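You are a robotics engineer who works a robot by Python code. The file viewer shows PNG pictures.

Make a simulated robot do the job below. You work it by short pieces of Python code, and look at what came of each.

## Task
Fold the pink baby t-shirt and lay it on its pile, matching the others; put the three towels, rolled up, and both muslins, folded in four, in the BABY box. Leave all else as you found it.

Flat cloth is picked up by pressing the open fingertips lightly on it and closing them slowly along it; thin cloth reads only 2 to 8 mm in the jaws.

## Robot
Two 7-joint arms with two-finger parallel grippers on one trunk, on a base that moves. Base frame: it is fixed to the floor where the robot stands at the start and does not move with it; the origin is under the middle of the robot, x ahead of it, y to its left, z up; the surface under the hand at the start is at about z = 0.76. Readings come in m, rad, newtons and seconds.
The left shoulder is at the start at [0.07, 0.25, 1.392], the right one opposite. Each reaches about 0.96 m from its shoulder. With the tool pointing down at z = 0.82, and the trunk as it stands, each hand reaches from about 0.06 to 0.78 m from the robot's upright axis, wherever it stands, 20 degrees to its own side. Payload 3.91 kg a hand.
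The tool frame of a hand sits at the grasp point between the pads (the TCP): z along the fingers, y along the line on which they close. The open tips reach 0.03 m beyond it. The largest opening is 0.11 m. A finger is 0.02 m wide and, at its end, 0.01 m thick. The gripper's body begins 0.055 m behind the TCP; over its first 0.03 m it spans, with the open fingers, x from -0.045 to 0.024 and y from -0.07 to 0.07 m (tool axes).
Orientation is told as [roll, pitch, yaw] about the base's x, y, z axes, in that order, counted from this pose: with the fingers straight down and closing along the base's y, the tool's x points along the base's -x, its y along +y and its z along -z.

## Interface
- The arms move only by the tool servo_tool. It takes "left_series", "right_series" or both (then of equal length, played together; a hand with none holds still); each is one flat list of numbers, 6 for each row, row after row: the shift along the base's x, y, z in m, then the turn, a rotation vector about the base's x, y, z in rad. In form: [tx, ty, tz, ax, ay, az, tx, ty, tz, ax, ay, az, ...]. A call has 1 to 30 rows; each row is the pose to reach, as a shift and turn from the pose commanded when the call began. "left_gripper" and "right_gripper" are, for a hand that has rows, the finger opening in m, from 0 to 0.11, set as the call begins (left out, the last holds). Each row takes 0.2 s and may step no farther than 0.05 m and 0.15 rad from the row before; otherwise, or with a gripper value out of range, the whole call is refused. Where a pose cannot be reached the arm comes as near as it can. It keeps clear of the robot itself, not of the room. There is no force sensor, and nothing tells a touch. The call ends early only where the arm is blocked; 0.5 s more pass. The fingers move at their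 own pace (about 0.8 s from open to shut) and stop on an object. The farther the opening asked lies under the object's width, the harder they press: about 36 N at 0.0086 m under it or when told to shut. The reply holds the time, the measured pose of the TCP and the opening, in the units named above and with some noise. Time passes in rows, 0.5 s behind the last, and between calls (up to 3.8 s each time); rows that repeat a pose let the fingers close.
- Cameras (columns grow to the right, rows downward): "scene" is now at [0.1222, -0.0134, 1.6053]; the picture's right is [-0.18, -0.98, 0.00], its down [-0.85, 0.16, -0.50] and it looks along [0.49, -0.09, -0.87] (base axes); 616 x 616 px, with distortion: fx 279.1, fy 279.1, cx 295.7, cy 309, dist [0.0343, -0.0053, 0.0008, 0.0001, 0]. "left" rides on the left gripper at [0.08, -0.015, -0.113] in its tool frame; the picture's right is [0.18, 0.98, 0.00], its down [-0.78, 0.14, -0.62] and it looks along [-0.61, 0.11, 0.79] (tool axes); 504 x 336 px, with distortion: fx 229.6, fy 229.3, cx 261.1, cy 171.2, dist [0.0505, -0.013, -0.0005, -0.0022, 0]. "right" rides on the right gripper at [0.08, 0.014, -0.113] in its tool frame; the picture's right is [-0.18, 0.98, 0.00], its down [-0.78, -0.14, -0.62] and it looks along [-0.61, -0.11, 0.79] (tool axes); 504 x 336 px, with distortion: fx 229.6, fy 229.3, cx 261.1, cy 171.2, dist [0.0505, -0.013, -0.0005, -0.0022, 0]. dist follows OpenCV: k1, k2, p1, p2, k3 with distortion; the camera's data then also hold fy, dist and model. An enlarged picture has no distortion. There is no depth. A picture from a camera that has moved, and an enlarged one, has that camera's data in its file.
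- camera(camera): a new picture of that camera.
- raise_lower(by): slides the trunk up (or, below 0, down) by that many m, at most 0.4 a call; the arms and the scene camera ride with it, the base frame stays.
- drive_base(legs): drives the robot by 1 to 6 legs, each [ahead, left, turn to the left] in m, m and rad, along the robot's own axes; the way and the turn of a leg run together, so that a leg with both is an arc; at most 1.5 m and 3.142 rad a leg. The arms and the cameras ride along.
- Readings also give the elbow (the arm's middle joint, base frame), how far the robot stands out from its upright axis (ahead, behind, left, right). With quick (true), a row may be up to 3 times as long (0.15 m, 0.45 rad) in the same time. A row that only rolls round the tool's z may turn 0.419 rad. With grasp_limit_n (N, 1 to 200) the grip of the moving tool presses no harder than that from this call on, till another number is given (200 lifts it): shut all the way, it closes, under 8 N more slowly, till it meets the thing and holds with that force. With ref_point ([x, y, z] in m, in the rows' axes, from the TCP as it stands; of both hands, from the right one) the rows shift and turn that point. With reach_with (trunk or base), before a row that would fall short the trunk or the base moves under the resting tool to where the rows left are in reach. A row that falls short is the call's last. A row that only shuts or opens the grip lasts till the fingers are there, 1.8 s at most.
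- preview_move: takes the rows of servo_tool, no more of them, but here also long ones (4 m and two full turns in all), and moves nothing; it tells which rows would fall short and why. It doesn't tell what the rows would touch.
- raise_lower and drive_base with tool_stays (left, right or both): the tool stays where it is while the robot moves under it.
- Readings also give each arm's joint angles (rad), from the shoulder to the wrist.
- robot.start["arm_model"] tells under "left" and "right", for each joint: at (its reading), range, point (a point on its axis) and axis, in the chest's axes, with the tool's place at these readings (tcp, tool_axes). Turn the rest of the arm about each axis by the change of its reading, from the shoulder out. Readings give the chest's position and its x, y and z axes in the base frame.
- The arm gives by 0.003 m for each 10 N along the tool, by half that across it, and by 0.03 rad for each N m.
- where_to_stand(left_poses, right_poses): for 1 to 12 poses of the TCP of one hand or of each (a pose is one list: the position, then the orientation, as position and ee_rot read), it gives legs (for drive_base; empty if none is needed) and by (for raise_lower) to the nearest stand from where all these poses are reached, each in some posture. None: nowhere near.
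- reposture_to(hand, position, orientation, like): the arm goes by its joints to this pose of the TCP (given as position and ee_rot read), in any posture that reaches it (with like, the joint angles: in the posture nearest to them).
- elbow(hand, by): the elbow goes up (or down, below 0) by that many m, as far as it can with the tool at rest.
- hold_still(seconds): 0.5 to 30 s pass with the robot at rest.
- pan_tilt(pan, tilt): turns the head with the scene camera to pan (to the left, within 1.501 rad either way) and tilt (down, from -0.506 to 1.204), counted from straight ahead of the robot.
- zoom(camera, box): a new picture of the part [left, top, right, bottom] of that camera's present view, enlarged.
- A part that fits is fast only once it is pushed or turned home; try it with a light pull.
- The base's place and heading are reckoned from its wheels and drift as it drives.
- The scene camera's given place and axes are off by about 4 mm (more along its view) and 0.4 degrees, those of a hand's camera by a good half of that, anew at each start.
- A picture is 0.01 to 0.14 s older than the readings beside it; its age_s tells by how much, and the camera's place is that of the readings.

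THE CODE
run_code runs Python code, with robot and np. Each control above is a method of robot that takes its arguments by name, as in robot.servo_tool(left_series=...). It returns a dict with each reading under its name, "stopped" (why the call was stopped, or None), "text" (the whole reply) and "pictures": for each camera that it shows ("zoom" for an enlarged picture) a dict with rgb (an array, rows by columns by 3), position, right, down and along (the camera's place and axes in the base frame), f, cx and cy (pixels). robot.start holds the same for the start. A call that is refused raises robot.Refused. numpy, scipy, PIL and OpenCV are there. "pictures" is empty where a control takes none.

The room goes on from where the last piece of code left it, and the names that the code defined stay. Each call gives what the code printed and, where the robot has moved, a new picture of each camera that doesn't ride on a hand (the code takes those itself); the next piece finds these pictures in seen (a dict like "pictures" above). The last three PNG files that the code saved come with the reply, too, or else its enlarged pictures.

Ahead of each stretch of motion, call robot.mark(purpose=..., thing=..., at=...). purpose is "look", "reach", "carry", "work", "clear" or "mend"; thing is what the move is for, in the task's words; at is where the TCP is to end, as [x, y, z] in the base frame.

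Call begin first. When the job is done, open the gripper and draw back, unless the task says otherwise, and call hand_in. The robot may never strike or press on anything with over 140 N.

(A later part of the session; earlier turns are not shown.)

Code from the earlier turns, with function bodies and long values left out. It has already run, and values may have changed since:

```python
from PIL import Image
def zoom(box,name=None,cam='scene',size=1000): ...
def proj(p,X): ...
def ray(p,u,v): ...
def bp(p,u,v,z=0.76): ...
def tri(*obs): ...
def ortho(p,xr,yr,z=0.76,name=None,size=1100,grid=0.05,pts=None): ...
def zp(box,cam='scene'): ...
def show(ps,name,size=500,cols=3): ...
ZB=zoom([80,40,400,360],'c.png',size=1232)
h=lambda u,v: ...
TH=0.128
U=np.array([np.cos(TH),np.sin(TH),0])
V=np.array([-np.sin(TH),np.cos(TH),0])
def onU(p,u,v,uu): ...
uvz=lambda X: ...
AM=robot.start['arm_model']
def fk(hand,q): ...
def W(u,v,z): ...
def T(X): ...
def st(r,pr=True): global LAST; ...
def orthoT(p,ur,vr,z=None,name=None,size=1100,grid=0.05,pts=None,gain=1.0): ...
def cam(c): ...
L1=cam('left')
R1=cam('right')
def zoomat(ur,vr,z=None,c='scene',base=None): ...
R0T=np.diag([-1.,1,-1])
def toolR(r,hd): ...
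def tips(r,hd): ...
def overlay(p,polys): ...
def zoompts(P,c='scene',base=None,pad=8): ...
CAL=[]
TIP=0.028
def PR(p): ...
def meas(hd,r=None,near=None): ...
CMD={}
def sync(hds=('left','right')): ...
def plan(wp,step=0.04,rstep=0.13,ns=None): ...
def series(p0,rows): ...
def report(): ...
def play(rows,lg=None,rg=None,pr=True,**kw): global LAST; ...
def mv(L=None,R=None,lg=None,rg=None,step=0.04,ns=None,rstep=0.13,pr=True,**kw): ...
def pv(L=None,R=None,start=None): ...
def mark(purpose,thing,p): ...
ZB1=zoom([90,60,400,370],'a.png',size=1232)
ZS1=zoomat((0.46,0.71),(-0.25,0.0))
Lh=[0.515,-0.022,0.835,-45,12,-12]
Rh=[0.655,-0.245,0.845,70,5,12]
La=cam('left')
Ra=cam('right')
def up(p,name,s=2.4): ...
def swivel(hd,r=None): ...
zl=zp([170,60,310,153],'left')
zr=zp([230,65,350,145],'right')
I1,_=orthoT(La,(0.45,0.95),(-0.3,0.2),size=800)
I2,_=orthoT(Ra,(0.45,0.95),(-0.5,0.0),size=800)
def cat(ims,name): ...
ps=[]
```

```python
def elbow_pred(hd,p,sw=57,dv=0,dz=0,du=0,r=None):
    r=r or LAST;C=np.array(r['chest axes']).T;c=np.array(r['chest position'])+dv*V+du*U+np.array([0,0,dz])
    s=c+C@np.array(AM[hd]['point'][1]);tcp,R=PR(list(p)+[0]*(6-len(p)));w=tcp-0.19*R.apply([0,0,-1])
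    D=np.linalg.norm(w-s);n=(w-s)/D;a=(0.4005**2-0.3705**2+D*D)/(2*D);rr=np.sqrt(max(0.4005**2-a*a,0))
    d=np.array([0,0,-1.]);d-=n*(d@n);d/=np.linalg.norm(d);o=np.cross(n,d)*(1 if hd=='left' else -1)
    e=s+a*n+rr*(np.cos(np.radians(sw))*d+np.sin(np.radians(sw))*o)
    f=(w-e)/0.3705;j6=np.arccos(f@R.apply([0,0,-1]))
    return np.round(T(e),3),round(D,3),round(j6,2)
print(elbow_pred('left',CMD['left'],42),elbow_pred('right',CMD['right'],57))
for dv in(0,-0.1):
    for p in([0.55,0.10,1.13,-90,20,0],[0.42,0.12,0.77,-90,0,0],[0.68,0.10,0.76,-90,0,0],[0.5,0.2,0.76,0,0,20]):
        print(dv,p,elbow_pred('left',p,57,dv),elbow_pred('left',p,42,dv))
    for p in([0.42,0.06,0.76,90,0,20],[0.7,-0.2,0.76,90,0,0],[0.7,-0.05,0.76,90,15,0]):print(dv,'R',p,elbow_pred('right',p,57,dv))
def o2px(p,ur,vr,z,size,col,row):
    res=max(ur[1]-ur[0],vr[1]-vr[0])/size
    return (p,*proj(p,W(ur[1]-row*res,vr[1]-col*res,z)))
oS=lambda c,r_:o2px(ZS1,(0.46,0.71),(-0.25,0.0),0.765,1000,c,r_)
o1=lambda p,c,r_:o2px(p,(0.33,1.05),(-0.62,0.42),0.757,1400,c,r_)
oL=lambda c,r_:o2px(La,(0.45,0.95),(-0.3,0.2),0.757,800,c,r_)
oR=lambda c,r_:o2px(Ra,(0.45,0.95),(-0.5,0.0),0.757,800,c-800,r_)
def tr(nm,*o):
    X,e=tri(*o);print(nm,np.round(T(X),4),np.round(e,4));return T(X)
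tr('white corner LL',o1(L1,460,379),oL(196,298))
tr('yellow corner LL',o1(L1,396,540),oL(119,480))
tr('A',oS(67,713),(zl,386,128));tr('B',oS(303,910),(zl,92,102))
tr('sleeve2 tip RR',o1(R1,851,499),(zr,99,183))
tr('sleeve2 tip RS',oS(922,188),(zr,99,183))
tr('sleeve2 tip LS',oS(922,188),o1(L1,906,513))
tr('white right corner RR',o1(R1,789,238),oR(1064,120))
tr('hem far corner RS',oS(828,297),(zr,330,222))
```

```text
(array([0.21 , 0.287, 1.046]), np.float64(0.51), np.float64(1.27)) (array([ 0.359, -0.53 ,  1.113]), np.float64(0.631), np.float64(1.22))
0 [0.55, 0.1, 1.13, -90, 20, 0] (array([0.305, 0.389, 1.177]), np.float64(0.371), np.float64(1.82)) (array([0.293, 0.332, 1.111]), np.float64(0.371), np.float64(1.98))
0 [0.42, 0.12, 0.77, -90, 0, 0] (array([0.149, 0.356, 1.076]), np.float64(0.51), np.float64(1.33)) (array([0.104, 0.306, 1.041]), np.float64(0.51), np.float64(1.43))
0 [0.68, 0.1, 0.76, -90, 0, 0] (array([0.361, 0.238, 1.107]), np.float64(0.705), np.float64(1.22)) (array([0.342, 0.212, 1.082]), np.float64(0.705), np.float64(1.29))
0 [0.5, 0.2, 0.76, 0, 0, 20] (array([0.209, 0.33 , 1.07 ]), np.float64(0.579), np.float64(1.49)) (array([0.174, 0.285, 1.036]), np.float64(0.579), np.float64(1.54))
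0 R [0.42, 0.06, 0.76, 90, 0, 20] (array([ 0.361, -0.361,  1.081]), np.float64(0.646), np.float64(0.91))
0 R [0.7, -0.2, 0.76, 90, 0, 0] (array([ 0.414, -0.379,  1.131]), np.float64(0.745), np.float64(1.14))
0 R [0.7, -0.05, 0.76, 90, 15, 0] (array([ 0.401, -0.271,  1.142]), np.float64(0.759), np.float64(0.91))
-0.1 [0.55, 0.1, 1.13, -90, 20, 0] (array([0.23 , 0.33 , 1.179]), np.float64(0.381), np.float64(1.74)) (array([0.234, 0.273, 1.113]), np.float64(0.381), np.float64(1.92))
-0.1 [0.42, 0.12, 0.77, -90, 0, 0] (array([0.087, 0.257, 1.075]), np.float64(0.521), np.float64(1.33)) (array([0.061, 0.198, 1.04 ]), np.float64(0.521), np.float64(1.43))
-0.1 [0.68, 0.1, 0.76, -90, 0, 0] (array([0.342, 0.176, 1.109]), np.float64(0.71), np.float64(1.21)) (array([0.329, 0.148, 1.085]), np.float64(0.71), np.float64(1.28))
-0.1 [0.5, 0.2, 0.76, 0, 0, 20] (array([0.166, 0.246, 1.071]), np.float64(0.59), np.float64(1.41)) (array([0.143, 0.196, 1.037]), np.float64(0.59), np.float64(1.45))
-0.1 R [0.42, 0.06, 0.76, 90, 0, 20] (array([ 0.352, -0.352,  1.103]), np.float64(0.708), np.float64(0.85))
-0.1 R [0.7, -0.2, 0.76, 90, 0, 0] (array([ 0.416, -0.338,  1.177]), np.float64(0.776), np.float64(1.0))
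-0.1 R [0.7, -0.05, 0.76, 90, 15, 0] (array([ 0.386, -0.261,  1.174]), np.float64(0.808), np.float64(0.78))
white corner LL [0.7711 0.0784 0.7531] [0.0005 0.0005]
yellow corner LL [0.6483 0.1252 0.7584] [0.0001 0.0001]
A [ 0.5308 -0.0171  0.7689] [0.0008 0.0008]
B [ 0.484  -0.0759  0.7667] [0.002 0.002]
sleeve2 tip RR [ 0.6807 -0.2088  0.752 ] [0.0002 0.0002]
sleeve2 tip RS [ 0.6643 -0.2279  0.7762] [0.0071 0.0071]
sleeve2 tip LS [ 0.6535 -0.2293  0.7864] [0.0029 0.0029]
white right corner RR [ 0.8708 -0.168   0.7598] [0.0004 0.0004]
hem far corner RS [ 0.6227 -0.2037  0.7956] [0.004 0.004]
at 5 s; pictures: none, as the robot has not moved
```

```python
ZT=0.754
mark('reach','pink baby t-shirt',CMD['left'])
r=robot.drive_base(legs=[[0.0,-0.12,0.0]],tool_stays='both');print(r['text']);LAST=r;report();sync()
print([round(swivel(h_)) for h_ in('left','right')])
zl=zp([170,60,310,153],'left');zr=zp([230,65,350,145],'right')
show([zl,zr],'a.png')
ZS2=zoomat((0.46,0.71),(-0.25,0.0))
orthoT(ZS2,(0.46,0.71),(-0.25,0.0),z=0.765,name='b.png',size=1000,grid=0.025)
```

```text
time: 8.2
left_position: [0.505, 0.0524, 0.8625]
left_ee_rot: [-0.004, -0.298, -0.653]
left_finger_gap: 0.05
left_joint angles: [0.166, 0.733, -0.693, 1.845, 0.695, -1.185, -0.098]
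left_elbow: [0.1409, 0.2711, 1.094]
right_position: [0.6774, -0.1623, 0.8738]
right_ee_rot: [-0.007, -0.227, 1.349]
right_finger_gap: 0.0503
right_joint angles: [0.745, 0.185, -1.115, 1.218, 0.805, -1.267, -0.354]
right_elbow: [0.4551, -0.5091, 1.1071]
trunk travel left (down, up): [-0.827, 0.113]
robot x, y, heading: [0.0727, -0.2511, 0.132]
stands out: [0.66, 0.29, 0.6, 0.39]
chest position: [0.0772, -0.2489, 1.3919]
chest axes: [[0.9913, 0.1314, -0.0033], [-0.1314, 0.9913, -0.0012], [0.0031, 0.0016, 1.0]]
head pan, tilt: [-0.185, 1.044]
t=8.2 | L [ 0.513 -0.018  0.836] [-45  12 -12] err(mm) [-1.7  3.6  0.7] gap 0.0500 el [0.17 0.25 1.09] | R [ 0.653 -0.242  0.847] [70  5 12] err(mm) [-1.5  3.4  1.5] gap 0.0503 el [ 0.39 -0.56  1.11] 
[59, 51]
at 8 s; pictures: scene, a.png, b.png
```

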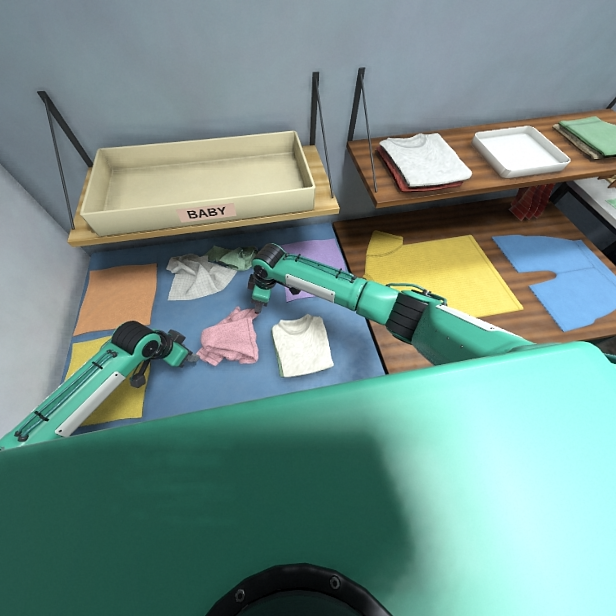

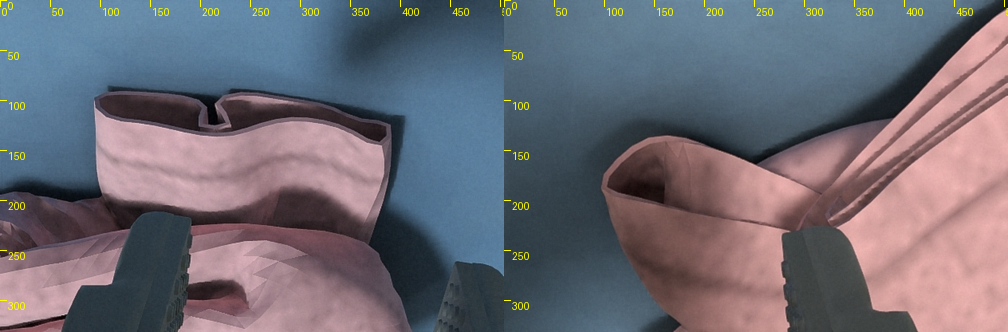

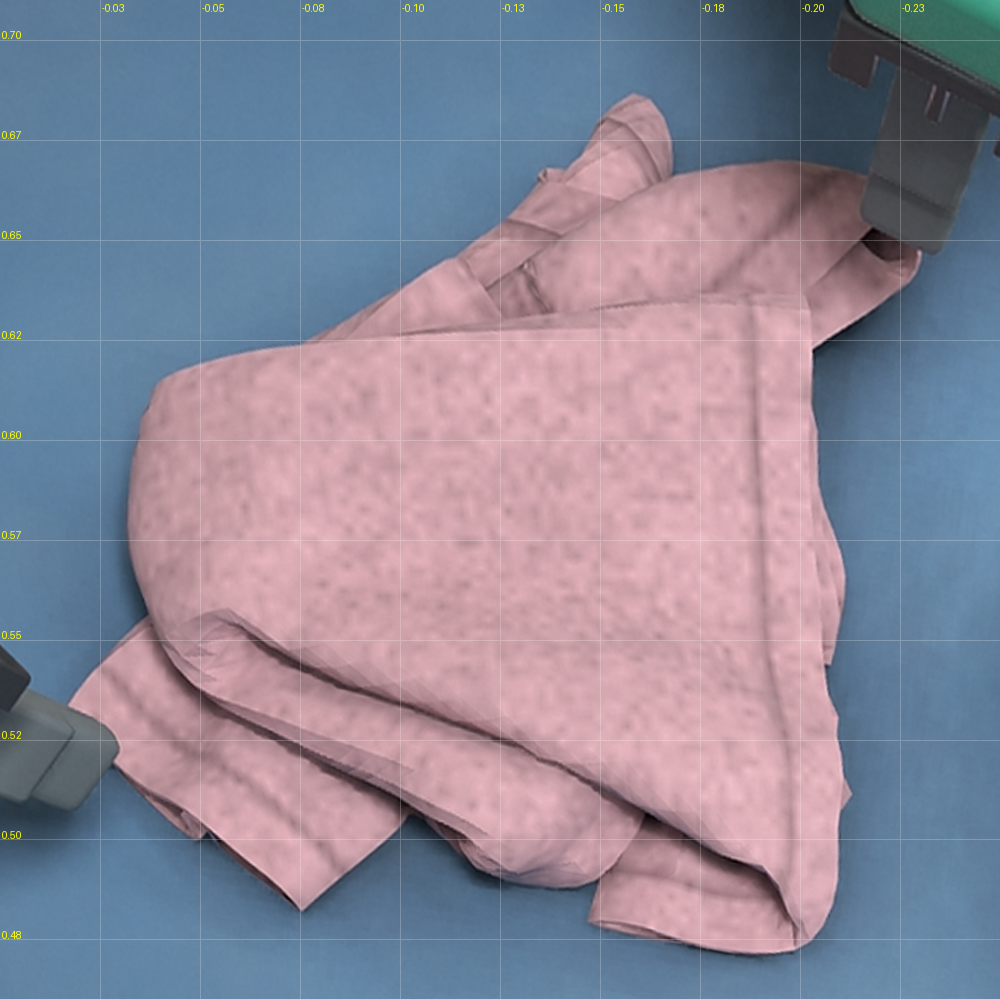

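```python
for nm,px,zs in(('tip',(99,186),(0.78,0.79)),('loop bottom',(165,137),(0.762,0.768)),('lower layer end',(315,190),(0.775,0.785)),('hem corner',(330,222),(0.79,0.80)),('far edge',(150,290),(0.78,0.79))):
    print(nm,[np.round(T(bp(zr,*px,z)),4) for z in zs])
for nm,px,zs in(('A',(390,127),(0.758,0.765)),('B',(95,100),(0.758,0.765))):
    print(nm,[np.round(T(bp(zl,*px,z)),4) for z in zs])
def fingers(p,gap):
    tcp,R=PR(list(p)+[0]*(6-len(p)));Rm=R.as_matrix()@R0T;g=gap/2
    return np.array([[tcp+Rm@np.array([x,s*y,TIP]) for x,y in((-.01,g),(.01,g),(.01,g+.01),(-.01,g+.01))] for s in(1,-1)])
Lg=[0.533,-0.038,0.758,-39,13,-10.5];Rg=[0.660,-0.214,0.767,85,0,14]
zl2=zp([150,40,350,173],'left');zr2=zp([190,50,390,183],'right')
show([overlay(zl2,fingers(Lg,0.05)),overlay(zr2,fingers(Rg,0.05))],'a.png')
```

```text
tip [array([ 0.6699, -0.2241,  0.78  ]), array([ 0.6662, -0.2303,  0.79  ])]
loop bottom [array([ 0.6556, -0.2166,  0.762 ]), array([ 0.654 , -0.2202,  0.768 ])]
lower layer end [array([ 0.6282, -0.193 ,  0.775 ]), array([ 0.6268, -0.2007,  0.785 ])]
hem corner [array([ 0.6264, -0.1945,  0.79  ]), array([ 0.625 , -0.2028,  0.8   ])]
far edge [array([ 0.6755, -0.1901,  0.78  ]), array([ 0.6715, -0.1981,  0.79  ])]
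A [array([ 0.5386, -0.0189,  0.758 ]), array([ 0.5342, -0.0161,  0.765 ])]
B [array([ 0.4892, -0.0806,  0.758 ]), array([ 0.4866, -0.0755,  0.765 ])]
at 8 s; pictures: a.png
```

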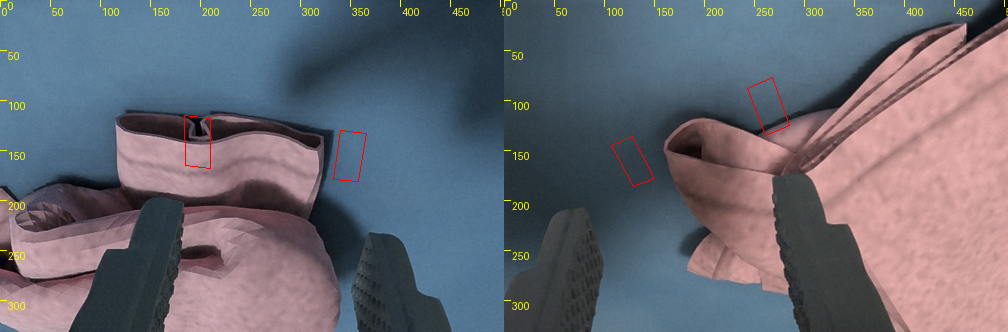

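```python
Lg=[0.535,-0.040,0.757,-39,13,-10.5];Rg=[0.658,-0.215,0.767,85,0,14]
mark('reach','pink baby t-shirt',Lg)
mv(L=[[0.526,-0.032,0.787,-39,13,-10.5],Lg],R=[[0.658,-0.224,0.80,85,0,14],Rg],step=[0.03,0.015])
def hands(name='a.png',box=(150,50,370,197)):
    ps=[zp(box,'left'),zp(box,'right')]
    cat([Image.fromarray(p['rgb']).resize((756,498),Image.LANCZOS) for p in ps],name);return ps
hp=hands()
```

```text
{"left joints allow a turn about the tool's z of": [4.363, -3.142], "right joints allow a turn about the tool's z of": [4.014, -2.269]}
t=10.3 | L [ 0.536 -0.041  0.765] [-39  13 -11] err(mm) [ 0.6 -1.1  7.6] gap 0.0500 el [0.19 0.2  1.06] | R [ 0.658 -0.216  0.768] [85  0 14] err(mm) [-0.  -1.3  0.6] gap 0.0503 el [ 0.39 -0.5   1.11]
at 10 s; pictures: scene, a.png
```

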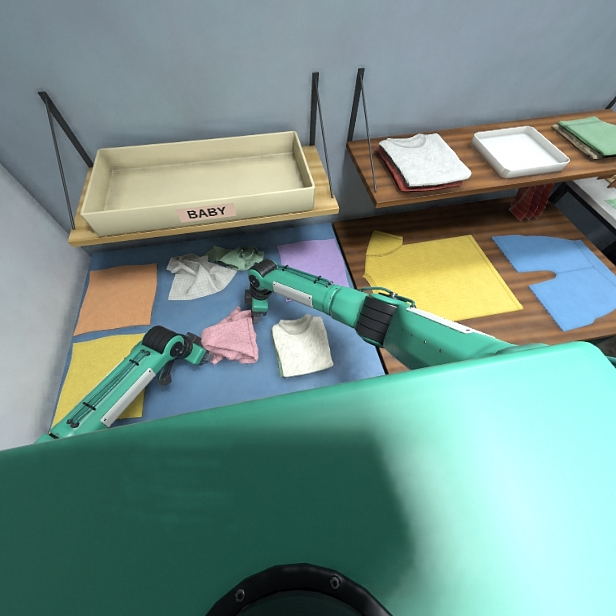

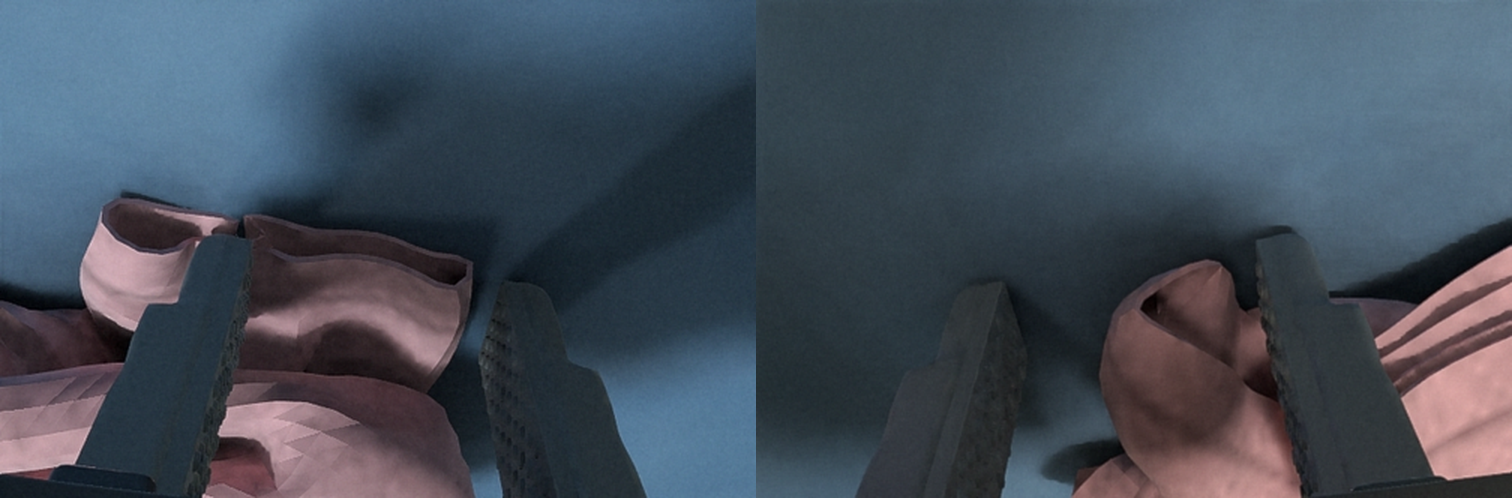

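```python
mark('reach','pink baby t-shirt',Lg)
Lg2=list(Lg);Lg2[2]=0.761;Rg2=list(Rg);Rg2[2]=0.766
mv(L=[Lg2,Lg2],R=[Rg2,Rg2],lg=0,rg=0,ns=[1,3],grasp_limit_n=30)
hp=hands()
```

```text
{"left joints allow a turn about the tool's z of": [4.363, -3.142], "right joints allow a turn about the tool's z of": [4.014, -2.269]}
t=12.1 | L [ 0.536 -0.042  0.765] [-39  13 -11] err(mm) [ 0.9 -1.6  3.9] gap 0.0041 el [0.19 0.2  1.06] | R [ 0.659 -0.216  0.766] [85  0 14] err(mm) [ 0.6 -1.1  0. ] gap 0.0030 el [ 0.39 -0.5   1.11]
at 12 s; pictures: scene, a.png
```

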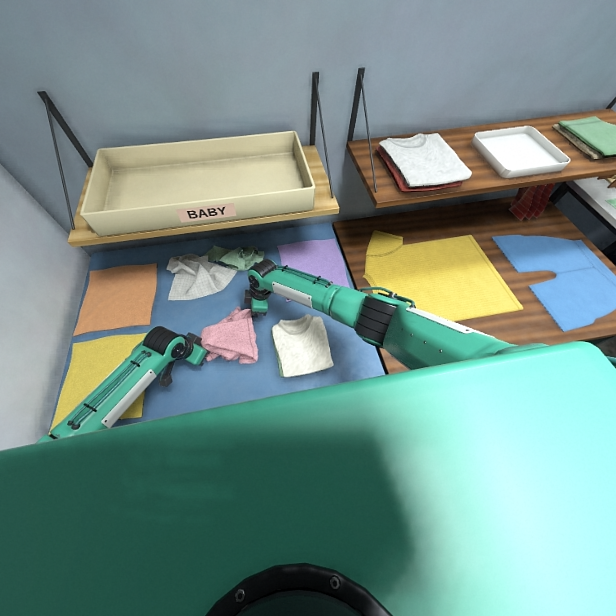

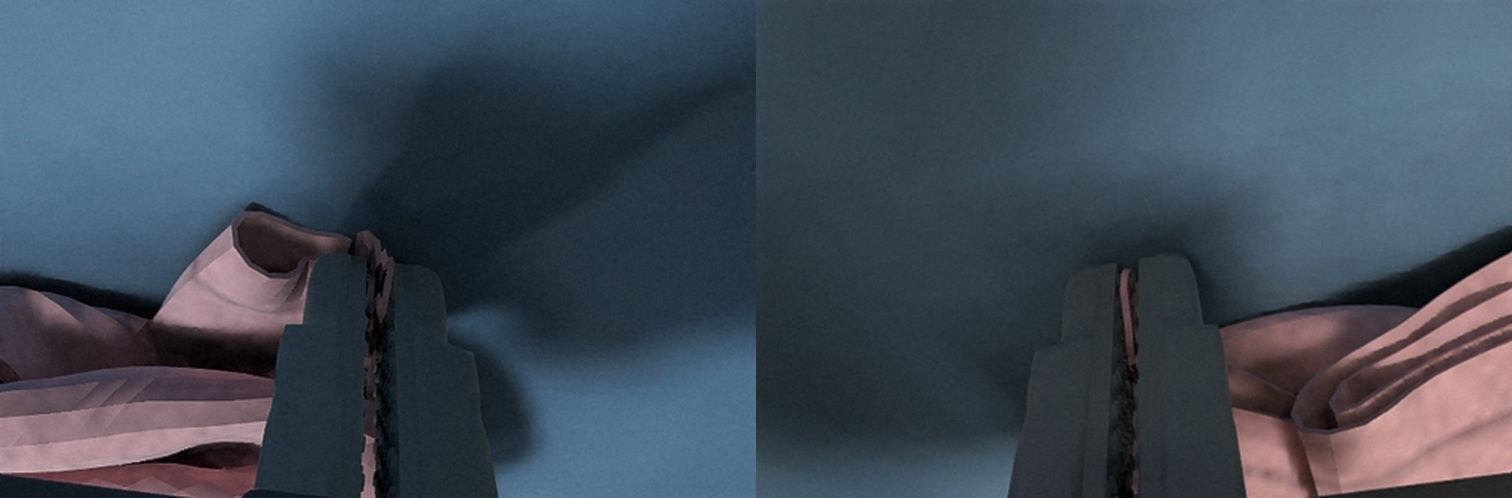

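```python
robot.start["left joints allow a turn about the tool's z of"]=None;robot.start["right joints allow a turn about the tool's z of"]=None
Lt=[0.58,0.03,1.06,-90,15,0];Rt=[0.58,-0.27,1.06,90,15,0]
print(elbow_pred('left',Lt,60))
mark('work','pink baby t-shirt',Lt)
mv(L=[[0.54,-0.02,0.88,-60,12,-8],Lt],R=[[0.63,-0.24,0.88,87,5,8],Rt],step=0.035)
def sc(box=None,name='b.png',size=1100):
    return zoom(box or [100,130,400,430],name,size=size)
hp=hands(box=(0,0,504,336));sc()
```

```text
(array([0.273, 0.284, 1.171]), np.float64(0.435), np.float64(1.65))
t=15.2 | L [0.579 0.029 1.06 ] [-90  15   0] err(mm) [-0.5 -1.5  0.3] gap 0.0037 el [0.28 0.3  1.2 ] | R [ 0.58  -0.271  1.06 ] [90 15  0] err(mm) [ 0.5 -1.   0.4] gap 0.0030 el [ 0.43 -0.62  1.17]
at 16 s; pictures: scene, a.png, b.png
```

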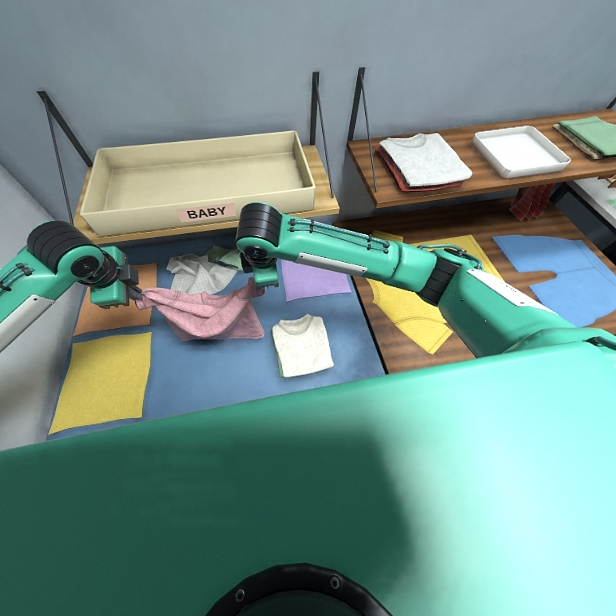

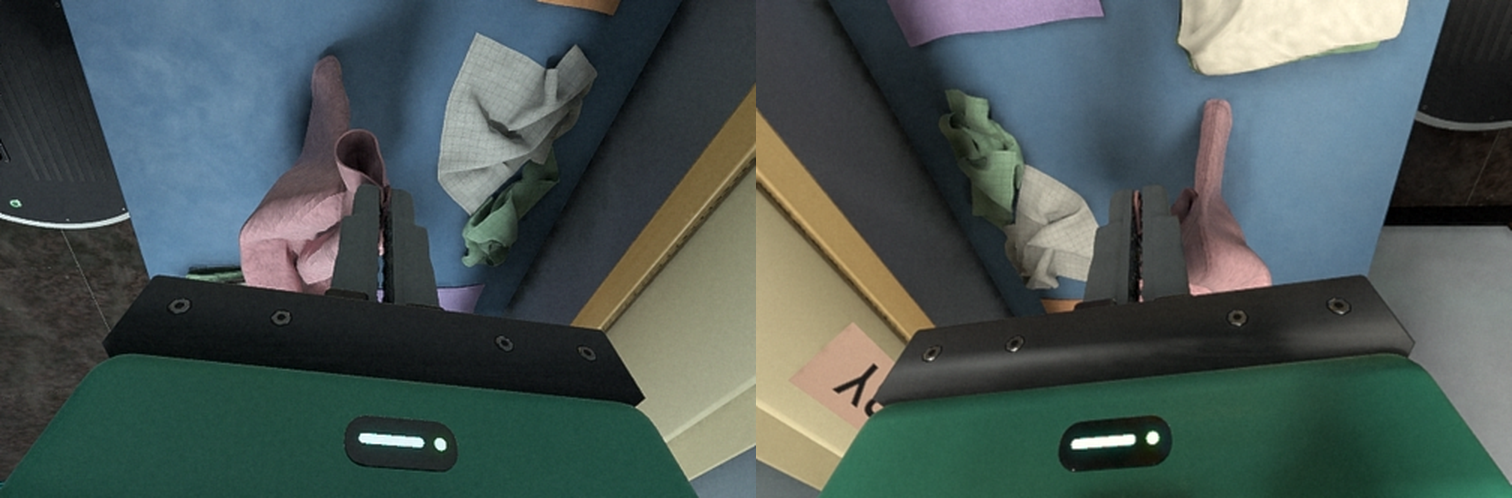

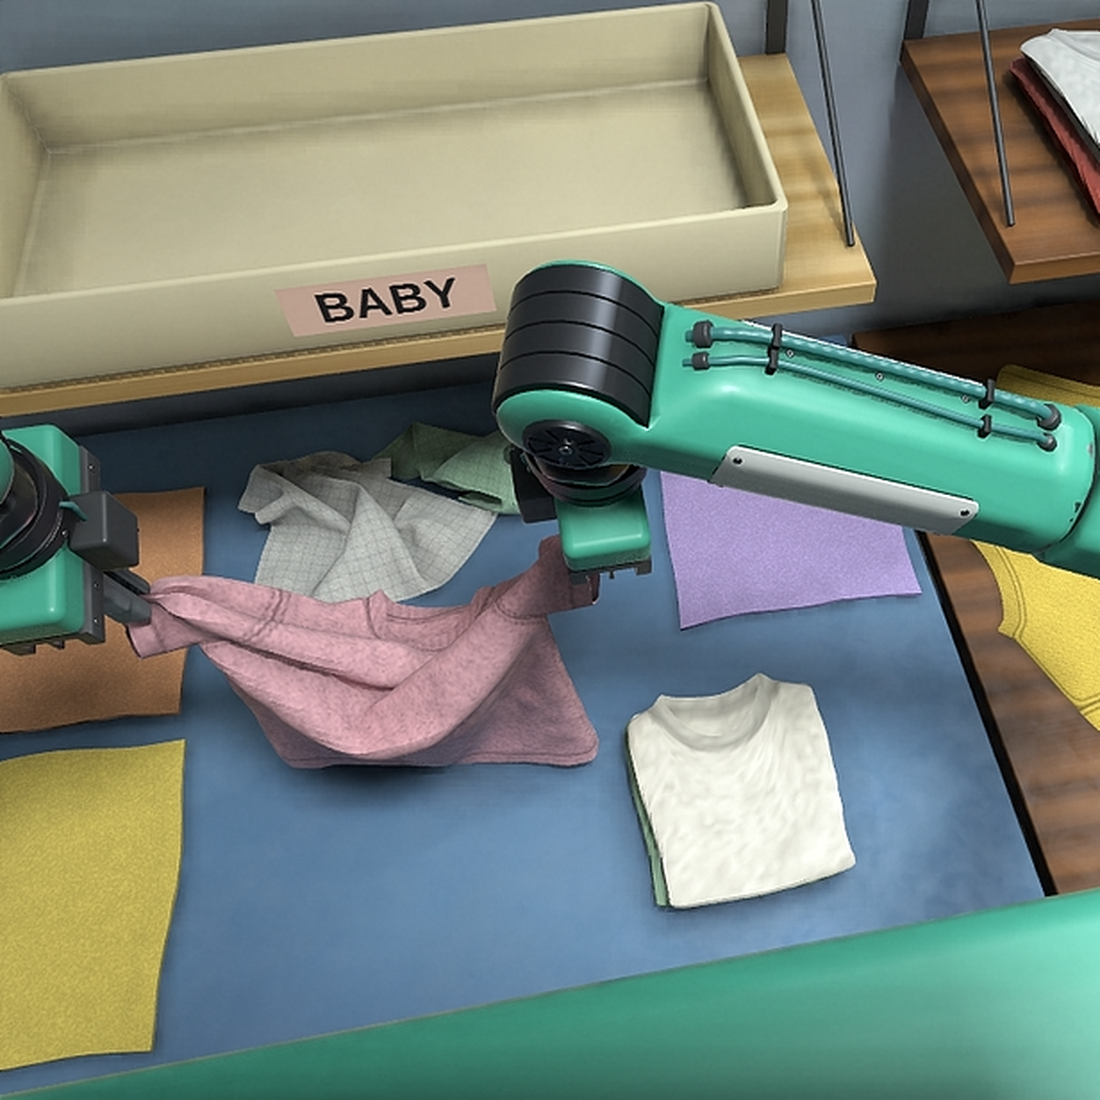

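```python
print([round(swivel(h_)) for h_ in('left','right')])
Lt=[0.66,0.03,1.12,-90,20,0];Rt=[0.66,-0.35,1.12,90,20,0]
print(elbow_pred('left',Lt,68))
mark('work','pink baby t-shirt',Lt)
mv(L=[Lt],R=[Rt],step=0.025)
print([round(swivel(h_)) for h_ in('left','right')])
hp=hands(box=(0,0,504,336));zs=sc([120,190,320,390])
```

```text
[65, 58]
(array([0.334, 0.29 , 1.244]), np.float64(0.482), np.float64(1.54))
t=18.5 | L [0.66  0.028 1.12 ] [-90  20   0] err(mm) [ 0.2 -2.4 -0.1] gap 0.0037 el [0.33 0.27 1.21] | R [ 0.66  -0.351  1.12 ] [90 20  0] err(mm) [-0.4 -0.7  0.2] gap 0.0030 el [ 0.43 -0.67  1.22] 
[60, 61]
at 19 s; pictures: scene, a.png, b.png
```

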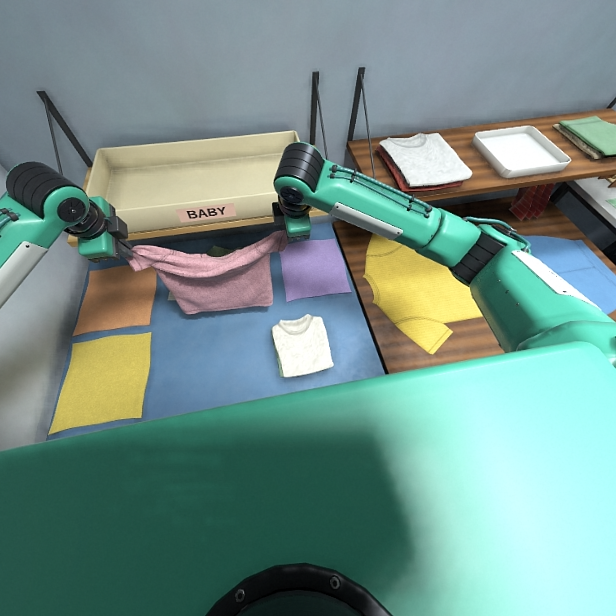

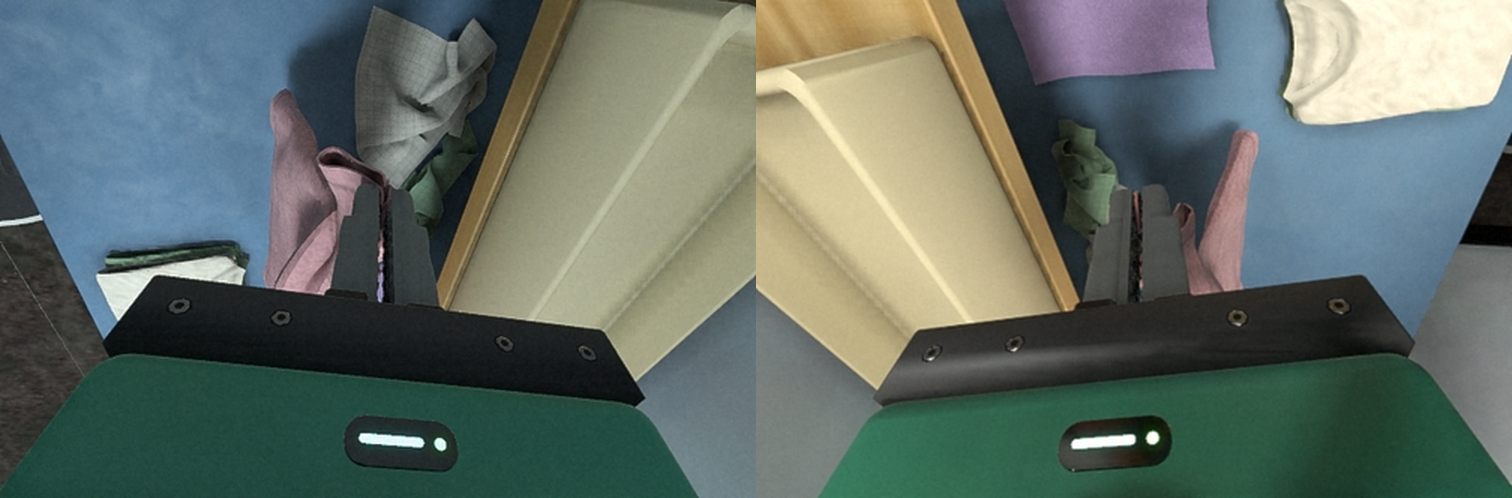

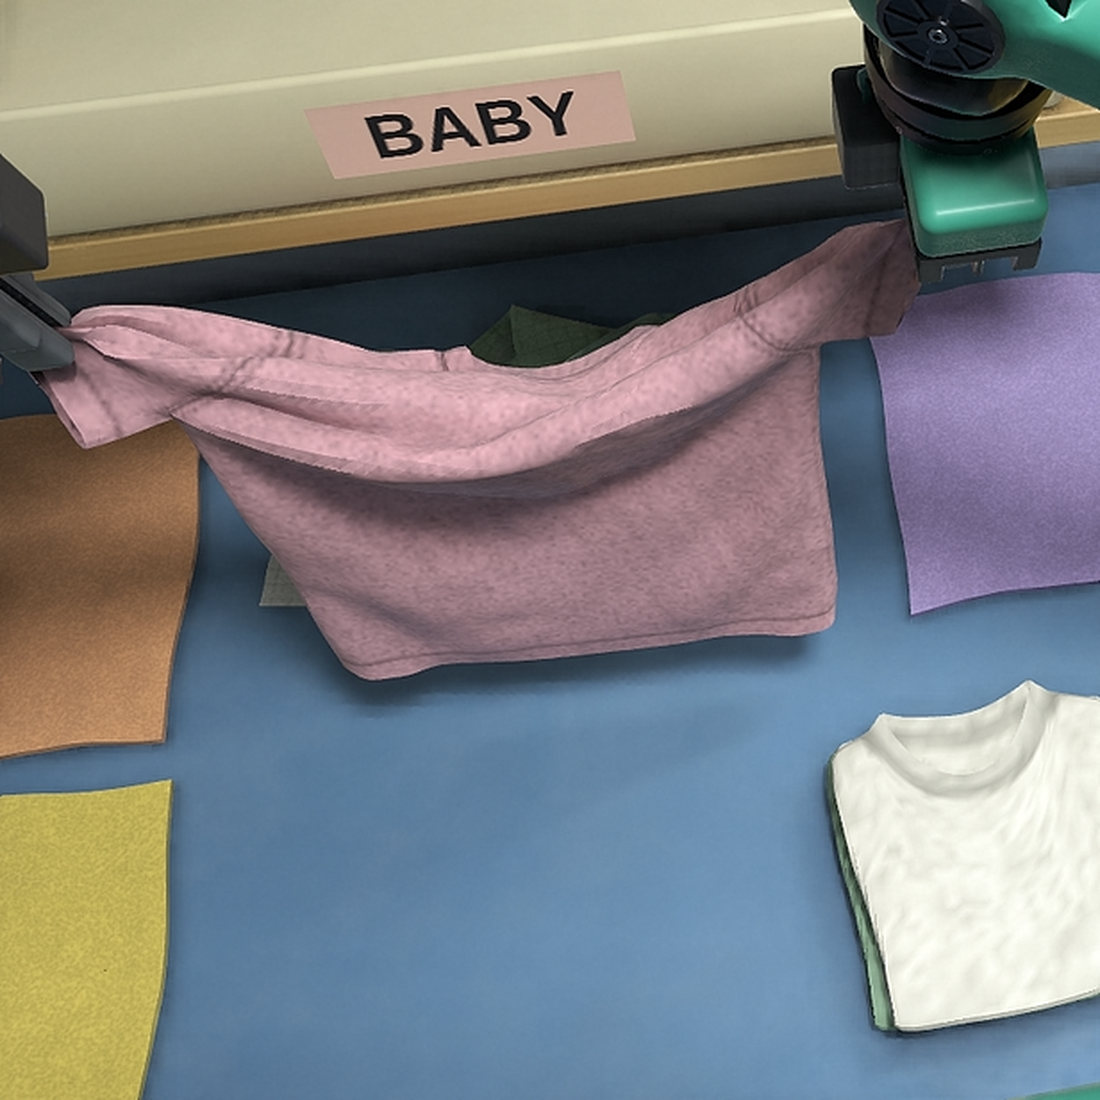

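```python
zoom([175,225,265,315],'a.png')
k=616/1100
P=lambda x,y:(x*k,y*k)
for uu in (0.62,0.635,0.65):
    print(uu,[np.round(T(onU(zs,*P(*q),uu)),3) for q in((350,678),(834,625),(172,415),(820,348),(468,348),(640,326),(295,335),(750,285))])
hp=[zp([120,30,300,200],'left'),zp([220,60,400,200],'right')]
cat([Image.fromarray(p['rgb']).resize((756,498),Image.LANCZOS) for p in hp],'b.png')
```

```text
0.62 [array([ 0.62 , -0.018,  0.877]), array([ 0.62 , -0.28 ,  0.854]), array([ 0.62 , -0.021,  1.1  ]), array([ 0.62 , -0.29 ,  1.087]), array([ 0.62 , -0.146,  1.116]), array([ 0.62 , -0.217,  1.115]), array([ 0.62 , -0.084,  1.137]), array([ 0.62 , -0.265,  1.13 ])]
0.635 [array([ 0.635, -0.01 ,  0.853]), array([ 0.635, -0.28 ,  0.83 ]), array([ 0.635, -0.013,  1.084]), array([ 0.635, -0.291,  1.07 ]), array([ 0.635, -0.142,  1.1  ]), array([ 0.635, -0.215,  1.099]), array([ 0.635, -0.078,  1.121]), array([ 0.635, -0.265,  1.115])]
0.65 [array([ 0.65 , -0.001,  0.829]), array([ 0.65 , -0.281,  0.805]), array([ 0.65 , -0.004,  1.067]), array([ 0.65 , -0.292,  1.053]), array([ 0.65 , -0.138,  1.084]), array([ 0.65 , -0.213,  1.083]), array([ 0.65 , -0.072,  1.106]), array([ 0.65 , -0.264,  1.099])]
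at 20 s; pictures: a.png, b.png
```

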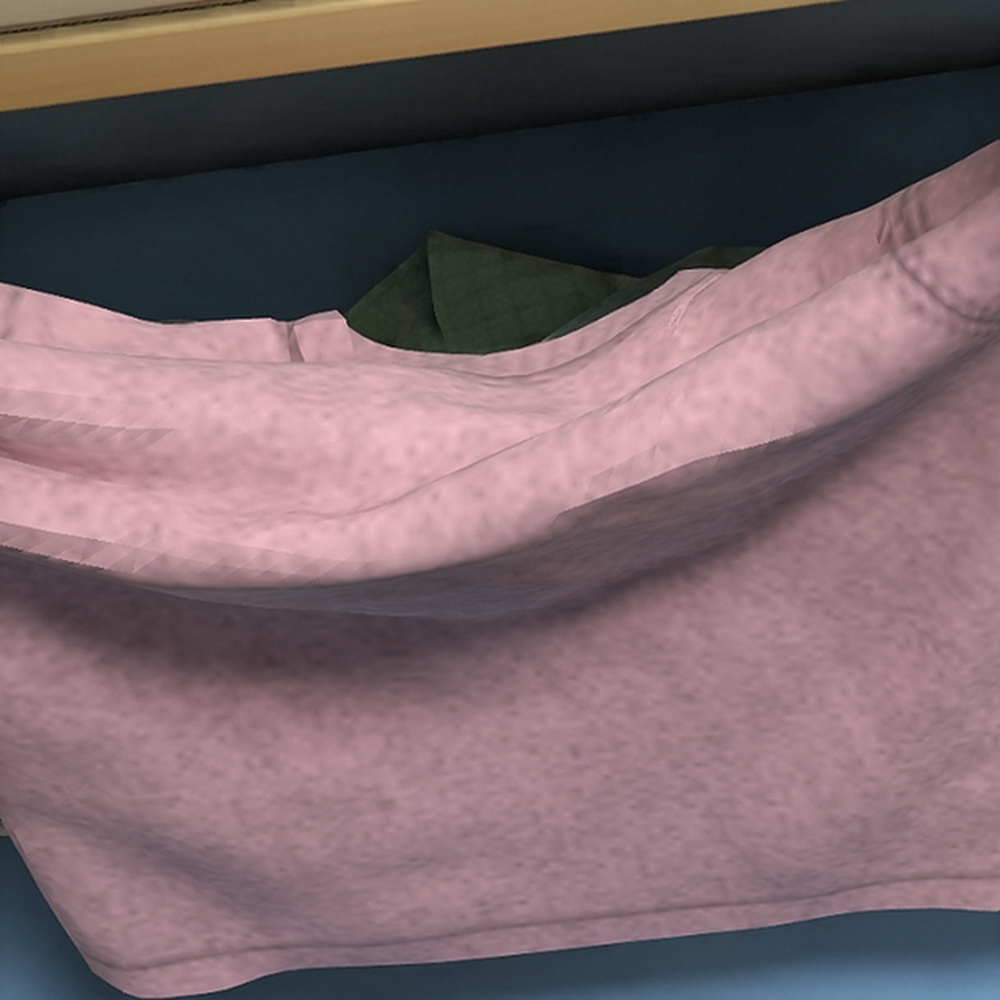

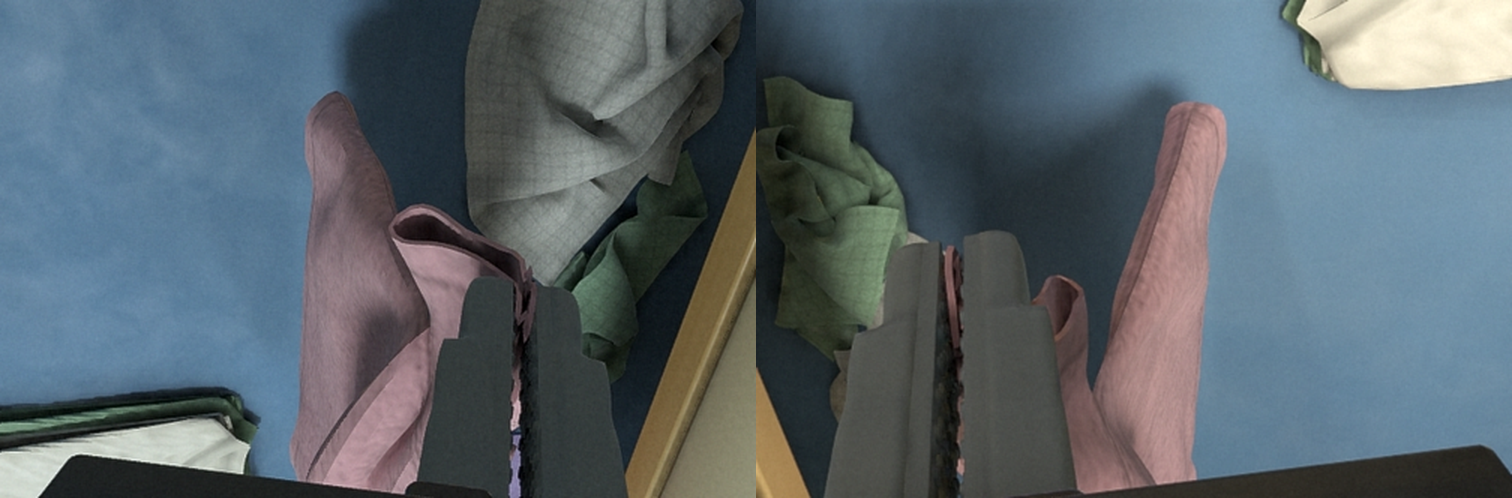

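```python
def base_now():
    x,y,hh=LAST['robot x, y, heading'];t=T([x,y,0]);return t[0],t[1],hh-TH
def leg_to(u,v,hd):
    u0,v0,h0=base_now();dh=hd-h0;a=h0+dh/2;du,dv=u-u0,v-v0;k=1 if abs(dh)<1e-6 else (dh/2)/np.sin(dh/2)
    return [float(k*(du*np.cos(a)+dv*np.sin(a))),float(k*(-du*np.sin(a)+dv*np.cos(a))),float(dh)]
print(base_now(),leg_to(0.035,-0.34,0.19))
mark('work','pink baby t-shirt',CMD['left'])
r=robot.drive_base(legs=[leg_to(0.035,-0.34,0.19)],tool_stays='both');LAST=r;print(r['stopped'],base_now());report();sync()
print([round(swivel(h_)) for h_ in('left','right')])
for p in([0.5,0.09,1.10,-90,10,0],[0.40,0.11,1.07,-90,0,0],[0.37,0.11,1.03,-90,0,0],[0.5,0.11,0.92,-90,20,0],[0.7,0.11,0.79,-90,30,0]):
    print(p,elbow_pred('left',p,60),elbow_pred('left',p,72)[0],elbow_pred('right',[p[0],p[1]-0.405,p[2],90,p[4]],60))
```

```text
(np.float64(0.04006491330936151), np.float64(-0.25822682417114096), 0.0040000000000000036) [-0.01297937098671446, -0.08101498155195232, 0.186]
None (np.float64(0.03742897342488627), np.float64(-0.3382449584965889), 0.192)
t=22.3 | L [0.66  0.029 1.121] [-90  20   0] err(mm) [ 0.2 -1.1  0.7] gap 0.0037 el [0.28 0.2  1.21] | R [ 0.659 -0.35   1.12 ] [90 20  0] err(mm) [-0.7  0.2  0.4] gap 0.0030 el [ 0.49 -0.69  1.21] 
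[58, 61]
[0.5, 0.09, 1.1, -90, 10, 0] (array([0.154, 0.257, 1.194]), np.float64(0.445), np.float64(1.75)) [0.154 0.286 1.253] (array([ 0.483, -0.663,  1.188]), np.float64(0.409), np.float64(1.92))
[0.4, 0.11, 1.07, -90, 0, 0] (array([0.08 , 0.258, 1.174]), np.float64(0.404), np.float64(1.88)) [0.081 0.29  1.235] (array([ 0.478, -0.638,  1.172]), np.float64(0.384), np.float64(1.89))
[0.37, 0.11, 1.03, -90, 0, 0] (array([0.038, 0.245, 1.155]), np.float64(0.392), np.float64(1.82)) [0.043 0.281 1.214] (array([ 0.465, -0.641,  1.154]), np.float64(0.379), np.float64(1.83))
[0.5, 0.11, 0.92, -90, 20, 0] (array([0.071, 0.217, 1.121]), np.float64(0.492), np.float64(1.25)) [0.087 0.254 1.169] (array([ 0.428, -0.665,  1.119]), np.float64(0.471), np.float64(1.59))
[0.7, 0.11, 0.79, -90, 30, 0] (array([0.246, 0.136, 1.111]), np.float64(0.7), np.float64(0.69)) [0.258 0.155 1.135] (array([ 0.421, -0.602,  1.098]), np.float64(0.663), np.float64(1.04))
at 22 s; pictures: scene
```

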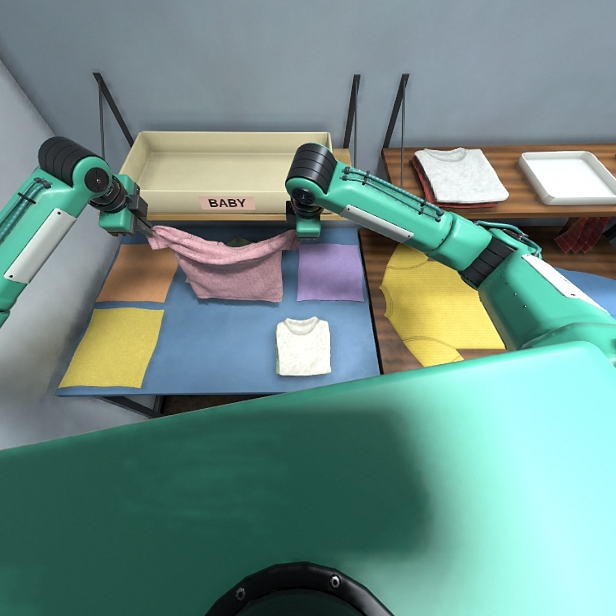

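```python
vl,vr=0.113,-0.292
pa=[(0.52,1.10,10),(0.375,1.075,0),(0.385,1.035,0),(0.45,0.98,3),(0.55,0.895,7),(0.64,0.825,10),(0.685,0.795,10)]
Lw=[[u,vl,z,-90,t,0] for u,z,t in pa];Rw=[[u,vr,z+0.004,90,t,0] for u,z,t in pa]
Lw[0][1]=0.08;Rw[0][1]=-0.32
pv(L=Lw,R=Rw)
mark('work','pink baby t-shirt',Lw[-1])
mv(L=Lw,R=Rw,step=[0.035,0.028,0.015,0.028,0.03,0.028,0.018])
def top(ur=(0.33,0.85),vr_=(-0.48,0.25),name='a.png',size=1300,z=None,grid=0.05,pts=None,gain=1.0):
    global ZL
    ZL=zoomat(ur,vr_,z);return orthoT(ZL,ur,vr_,z=z,name=name,size=size,grid=grid,pts=pts,gain=gain)
top();hp=hands('b.png',box=(0,0,504,336))
```

```text
every row is in reach
t=29.2 | L [0.685 0.113 0.795] [-90  10   0] err(mm) [-0.1 -0.   0.1] gap 0.0037 el [0.29 0.12 1.14] | R [ 0.685 -0.292  0.799] [90 10  0] err(mm) [-0.4 -0.2 -0.3] gap 0.0030 el [ 0.49 -0.59  1.17]
at 29 s; pictures: scene, a.png, b.png
```

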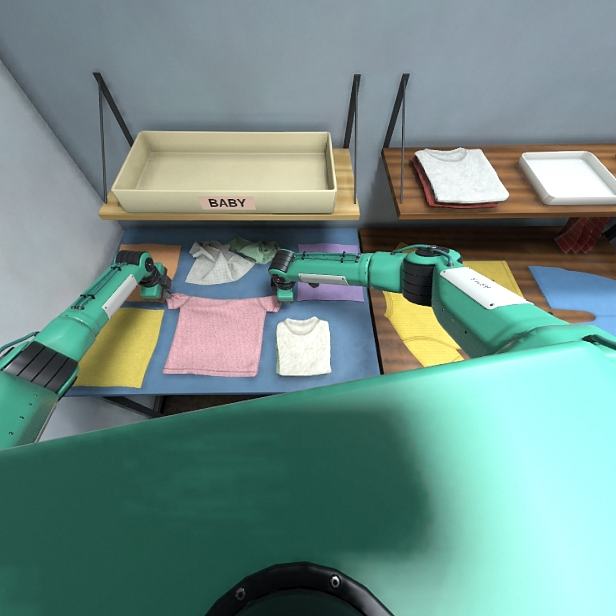

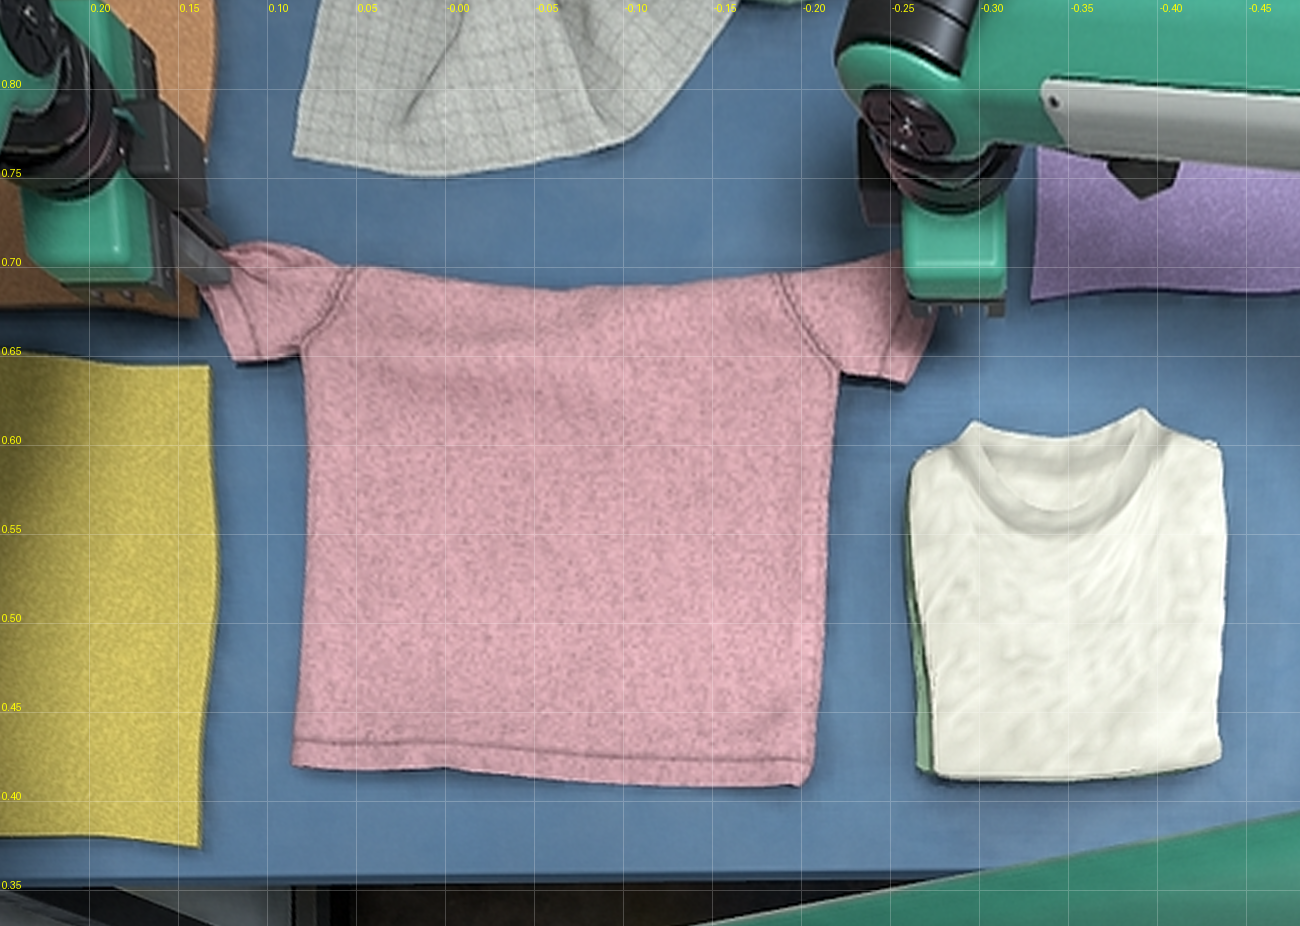

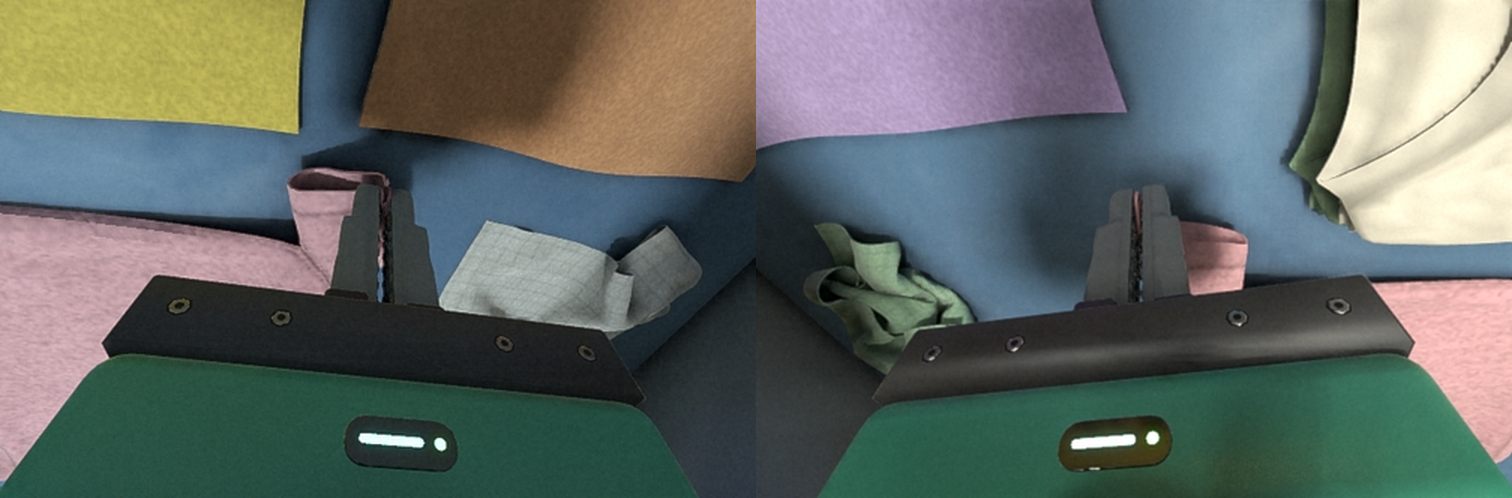

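```python
Lw=[[0.70,0.110,0.845,-90,18,0],[0.725,0.108,0.878,-90,25,0]];Rw=[[0.70,-0.289,0.849,90,18,0],[0.728,-0.287,0.882,90,25,0]]
mark('mend','pink baby t-shirt',Lw[-1])
mv(L=Lw,R=Rw,step=0.022)
top();hp=hands('b.png',box=(100,40,400,240))
```

```text
t=31.0 | L [0.725 0.108 0.878] [-90  25   0] err(mm) [0.2 0.3 0. ] gap 0.0033 el [0.27 0.15 1.14] | R [ 0.728 -0.287  0.882] [90 25  0] err(mm) [-0.2  0.3 -0.4] gap 0.0030 el [ 0.5  -0.61  1.21]
at 33 s; pictures: scene, a.png, b.png
```

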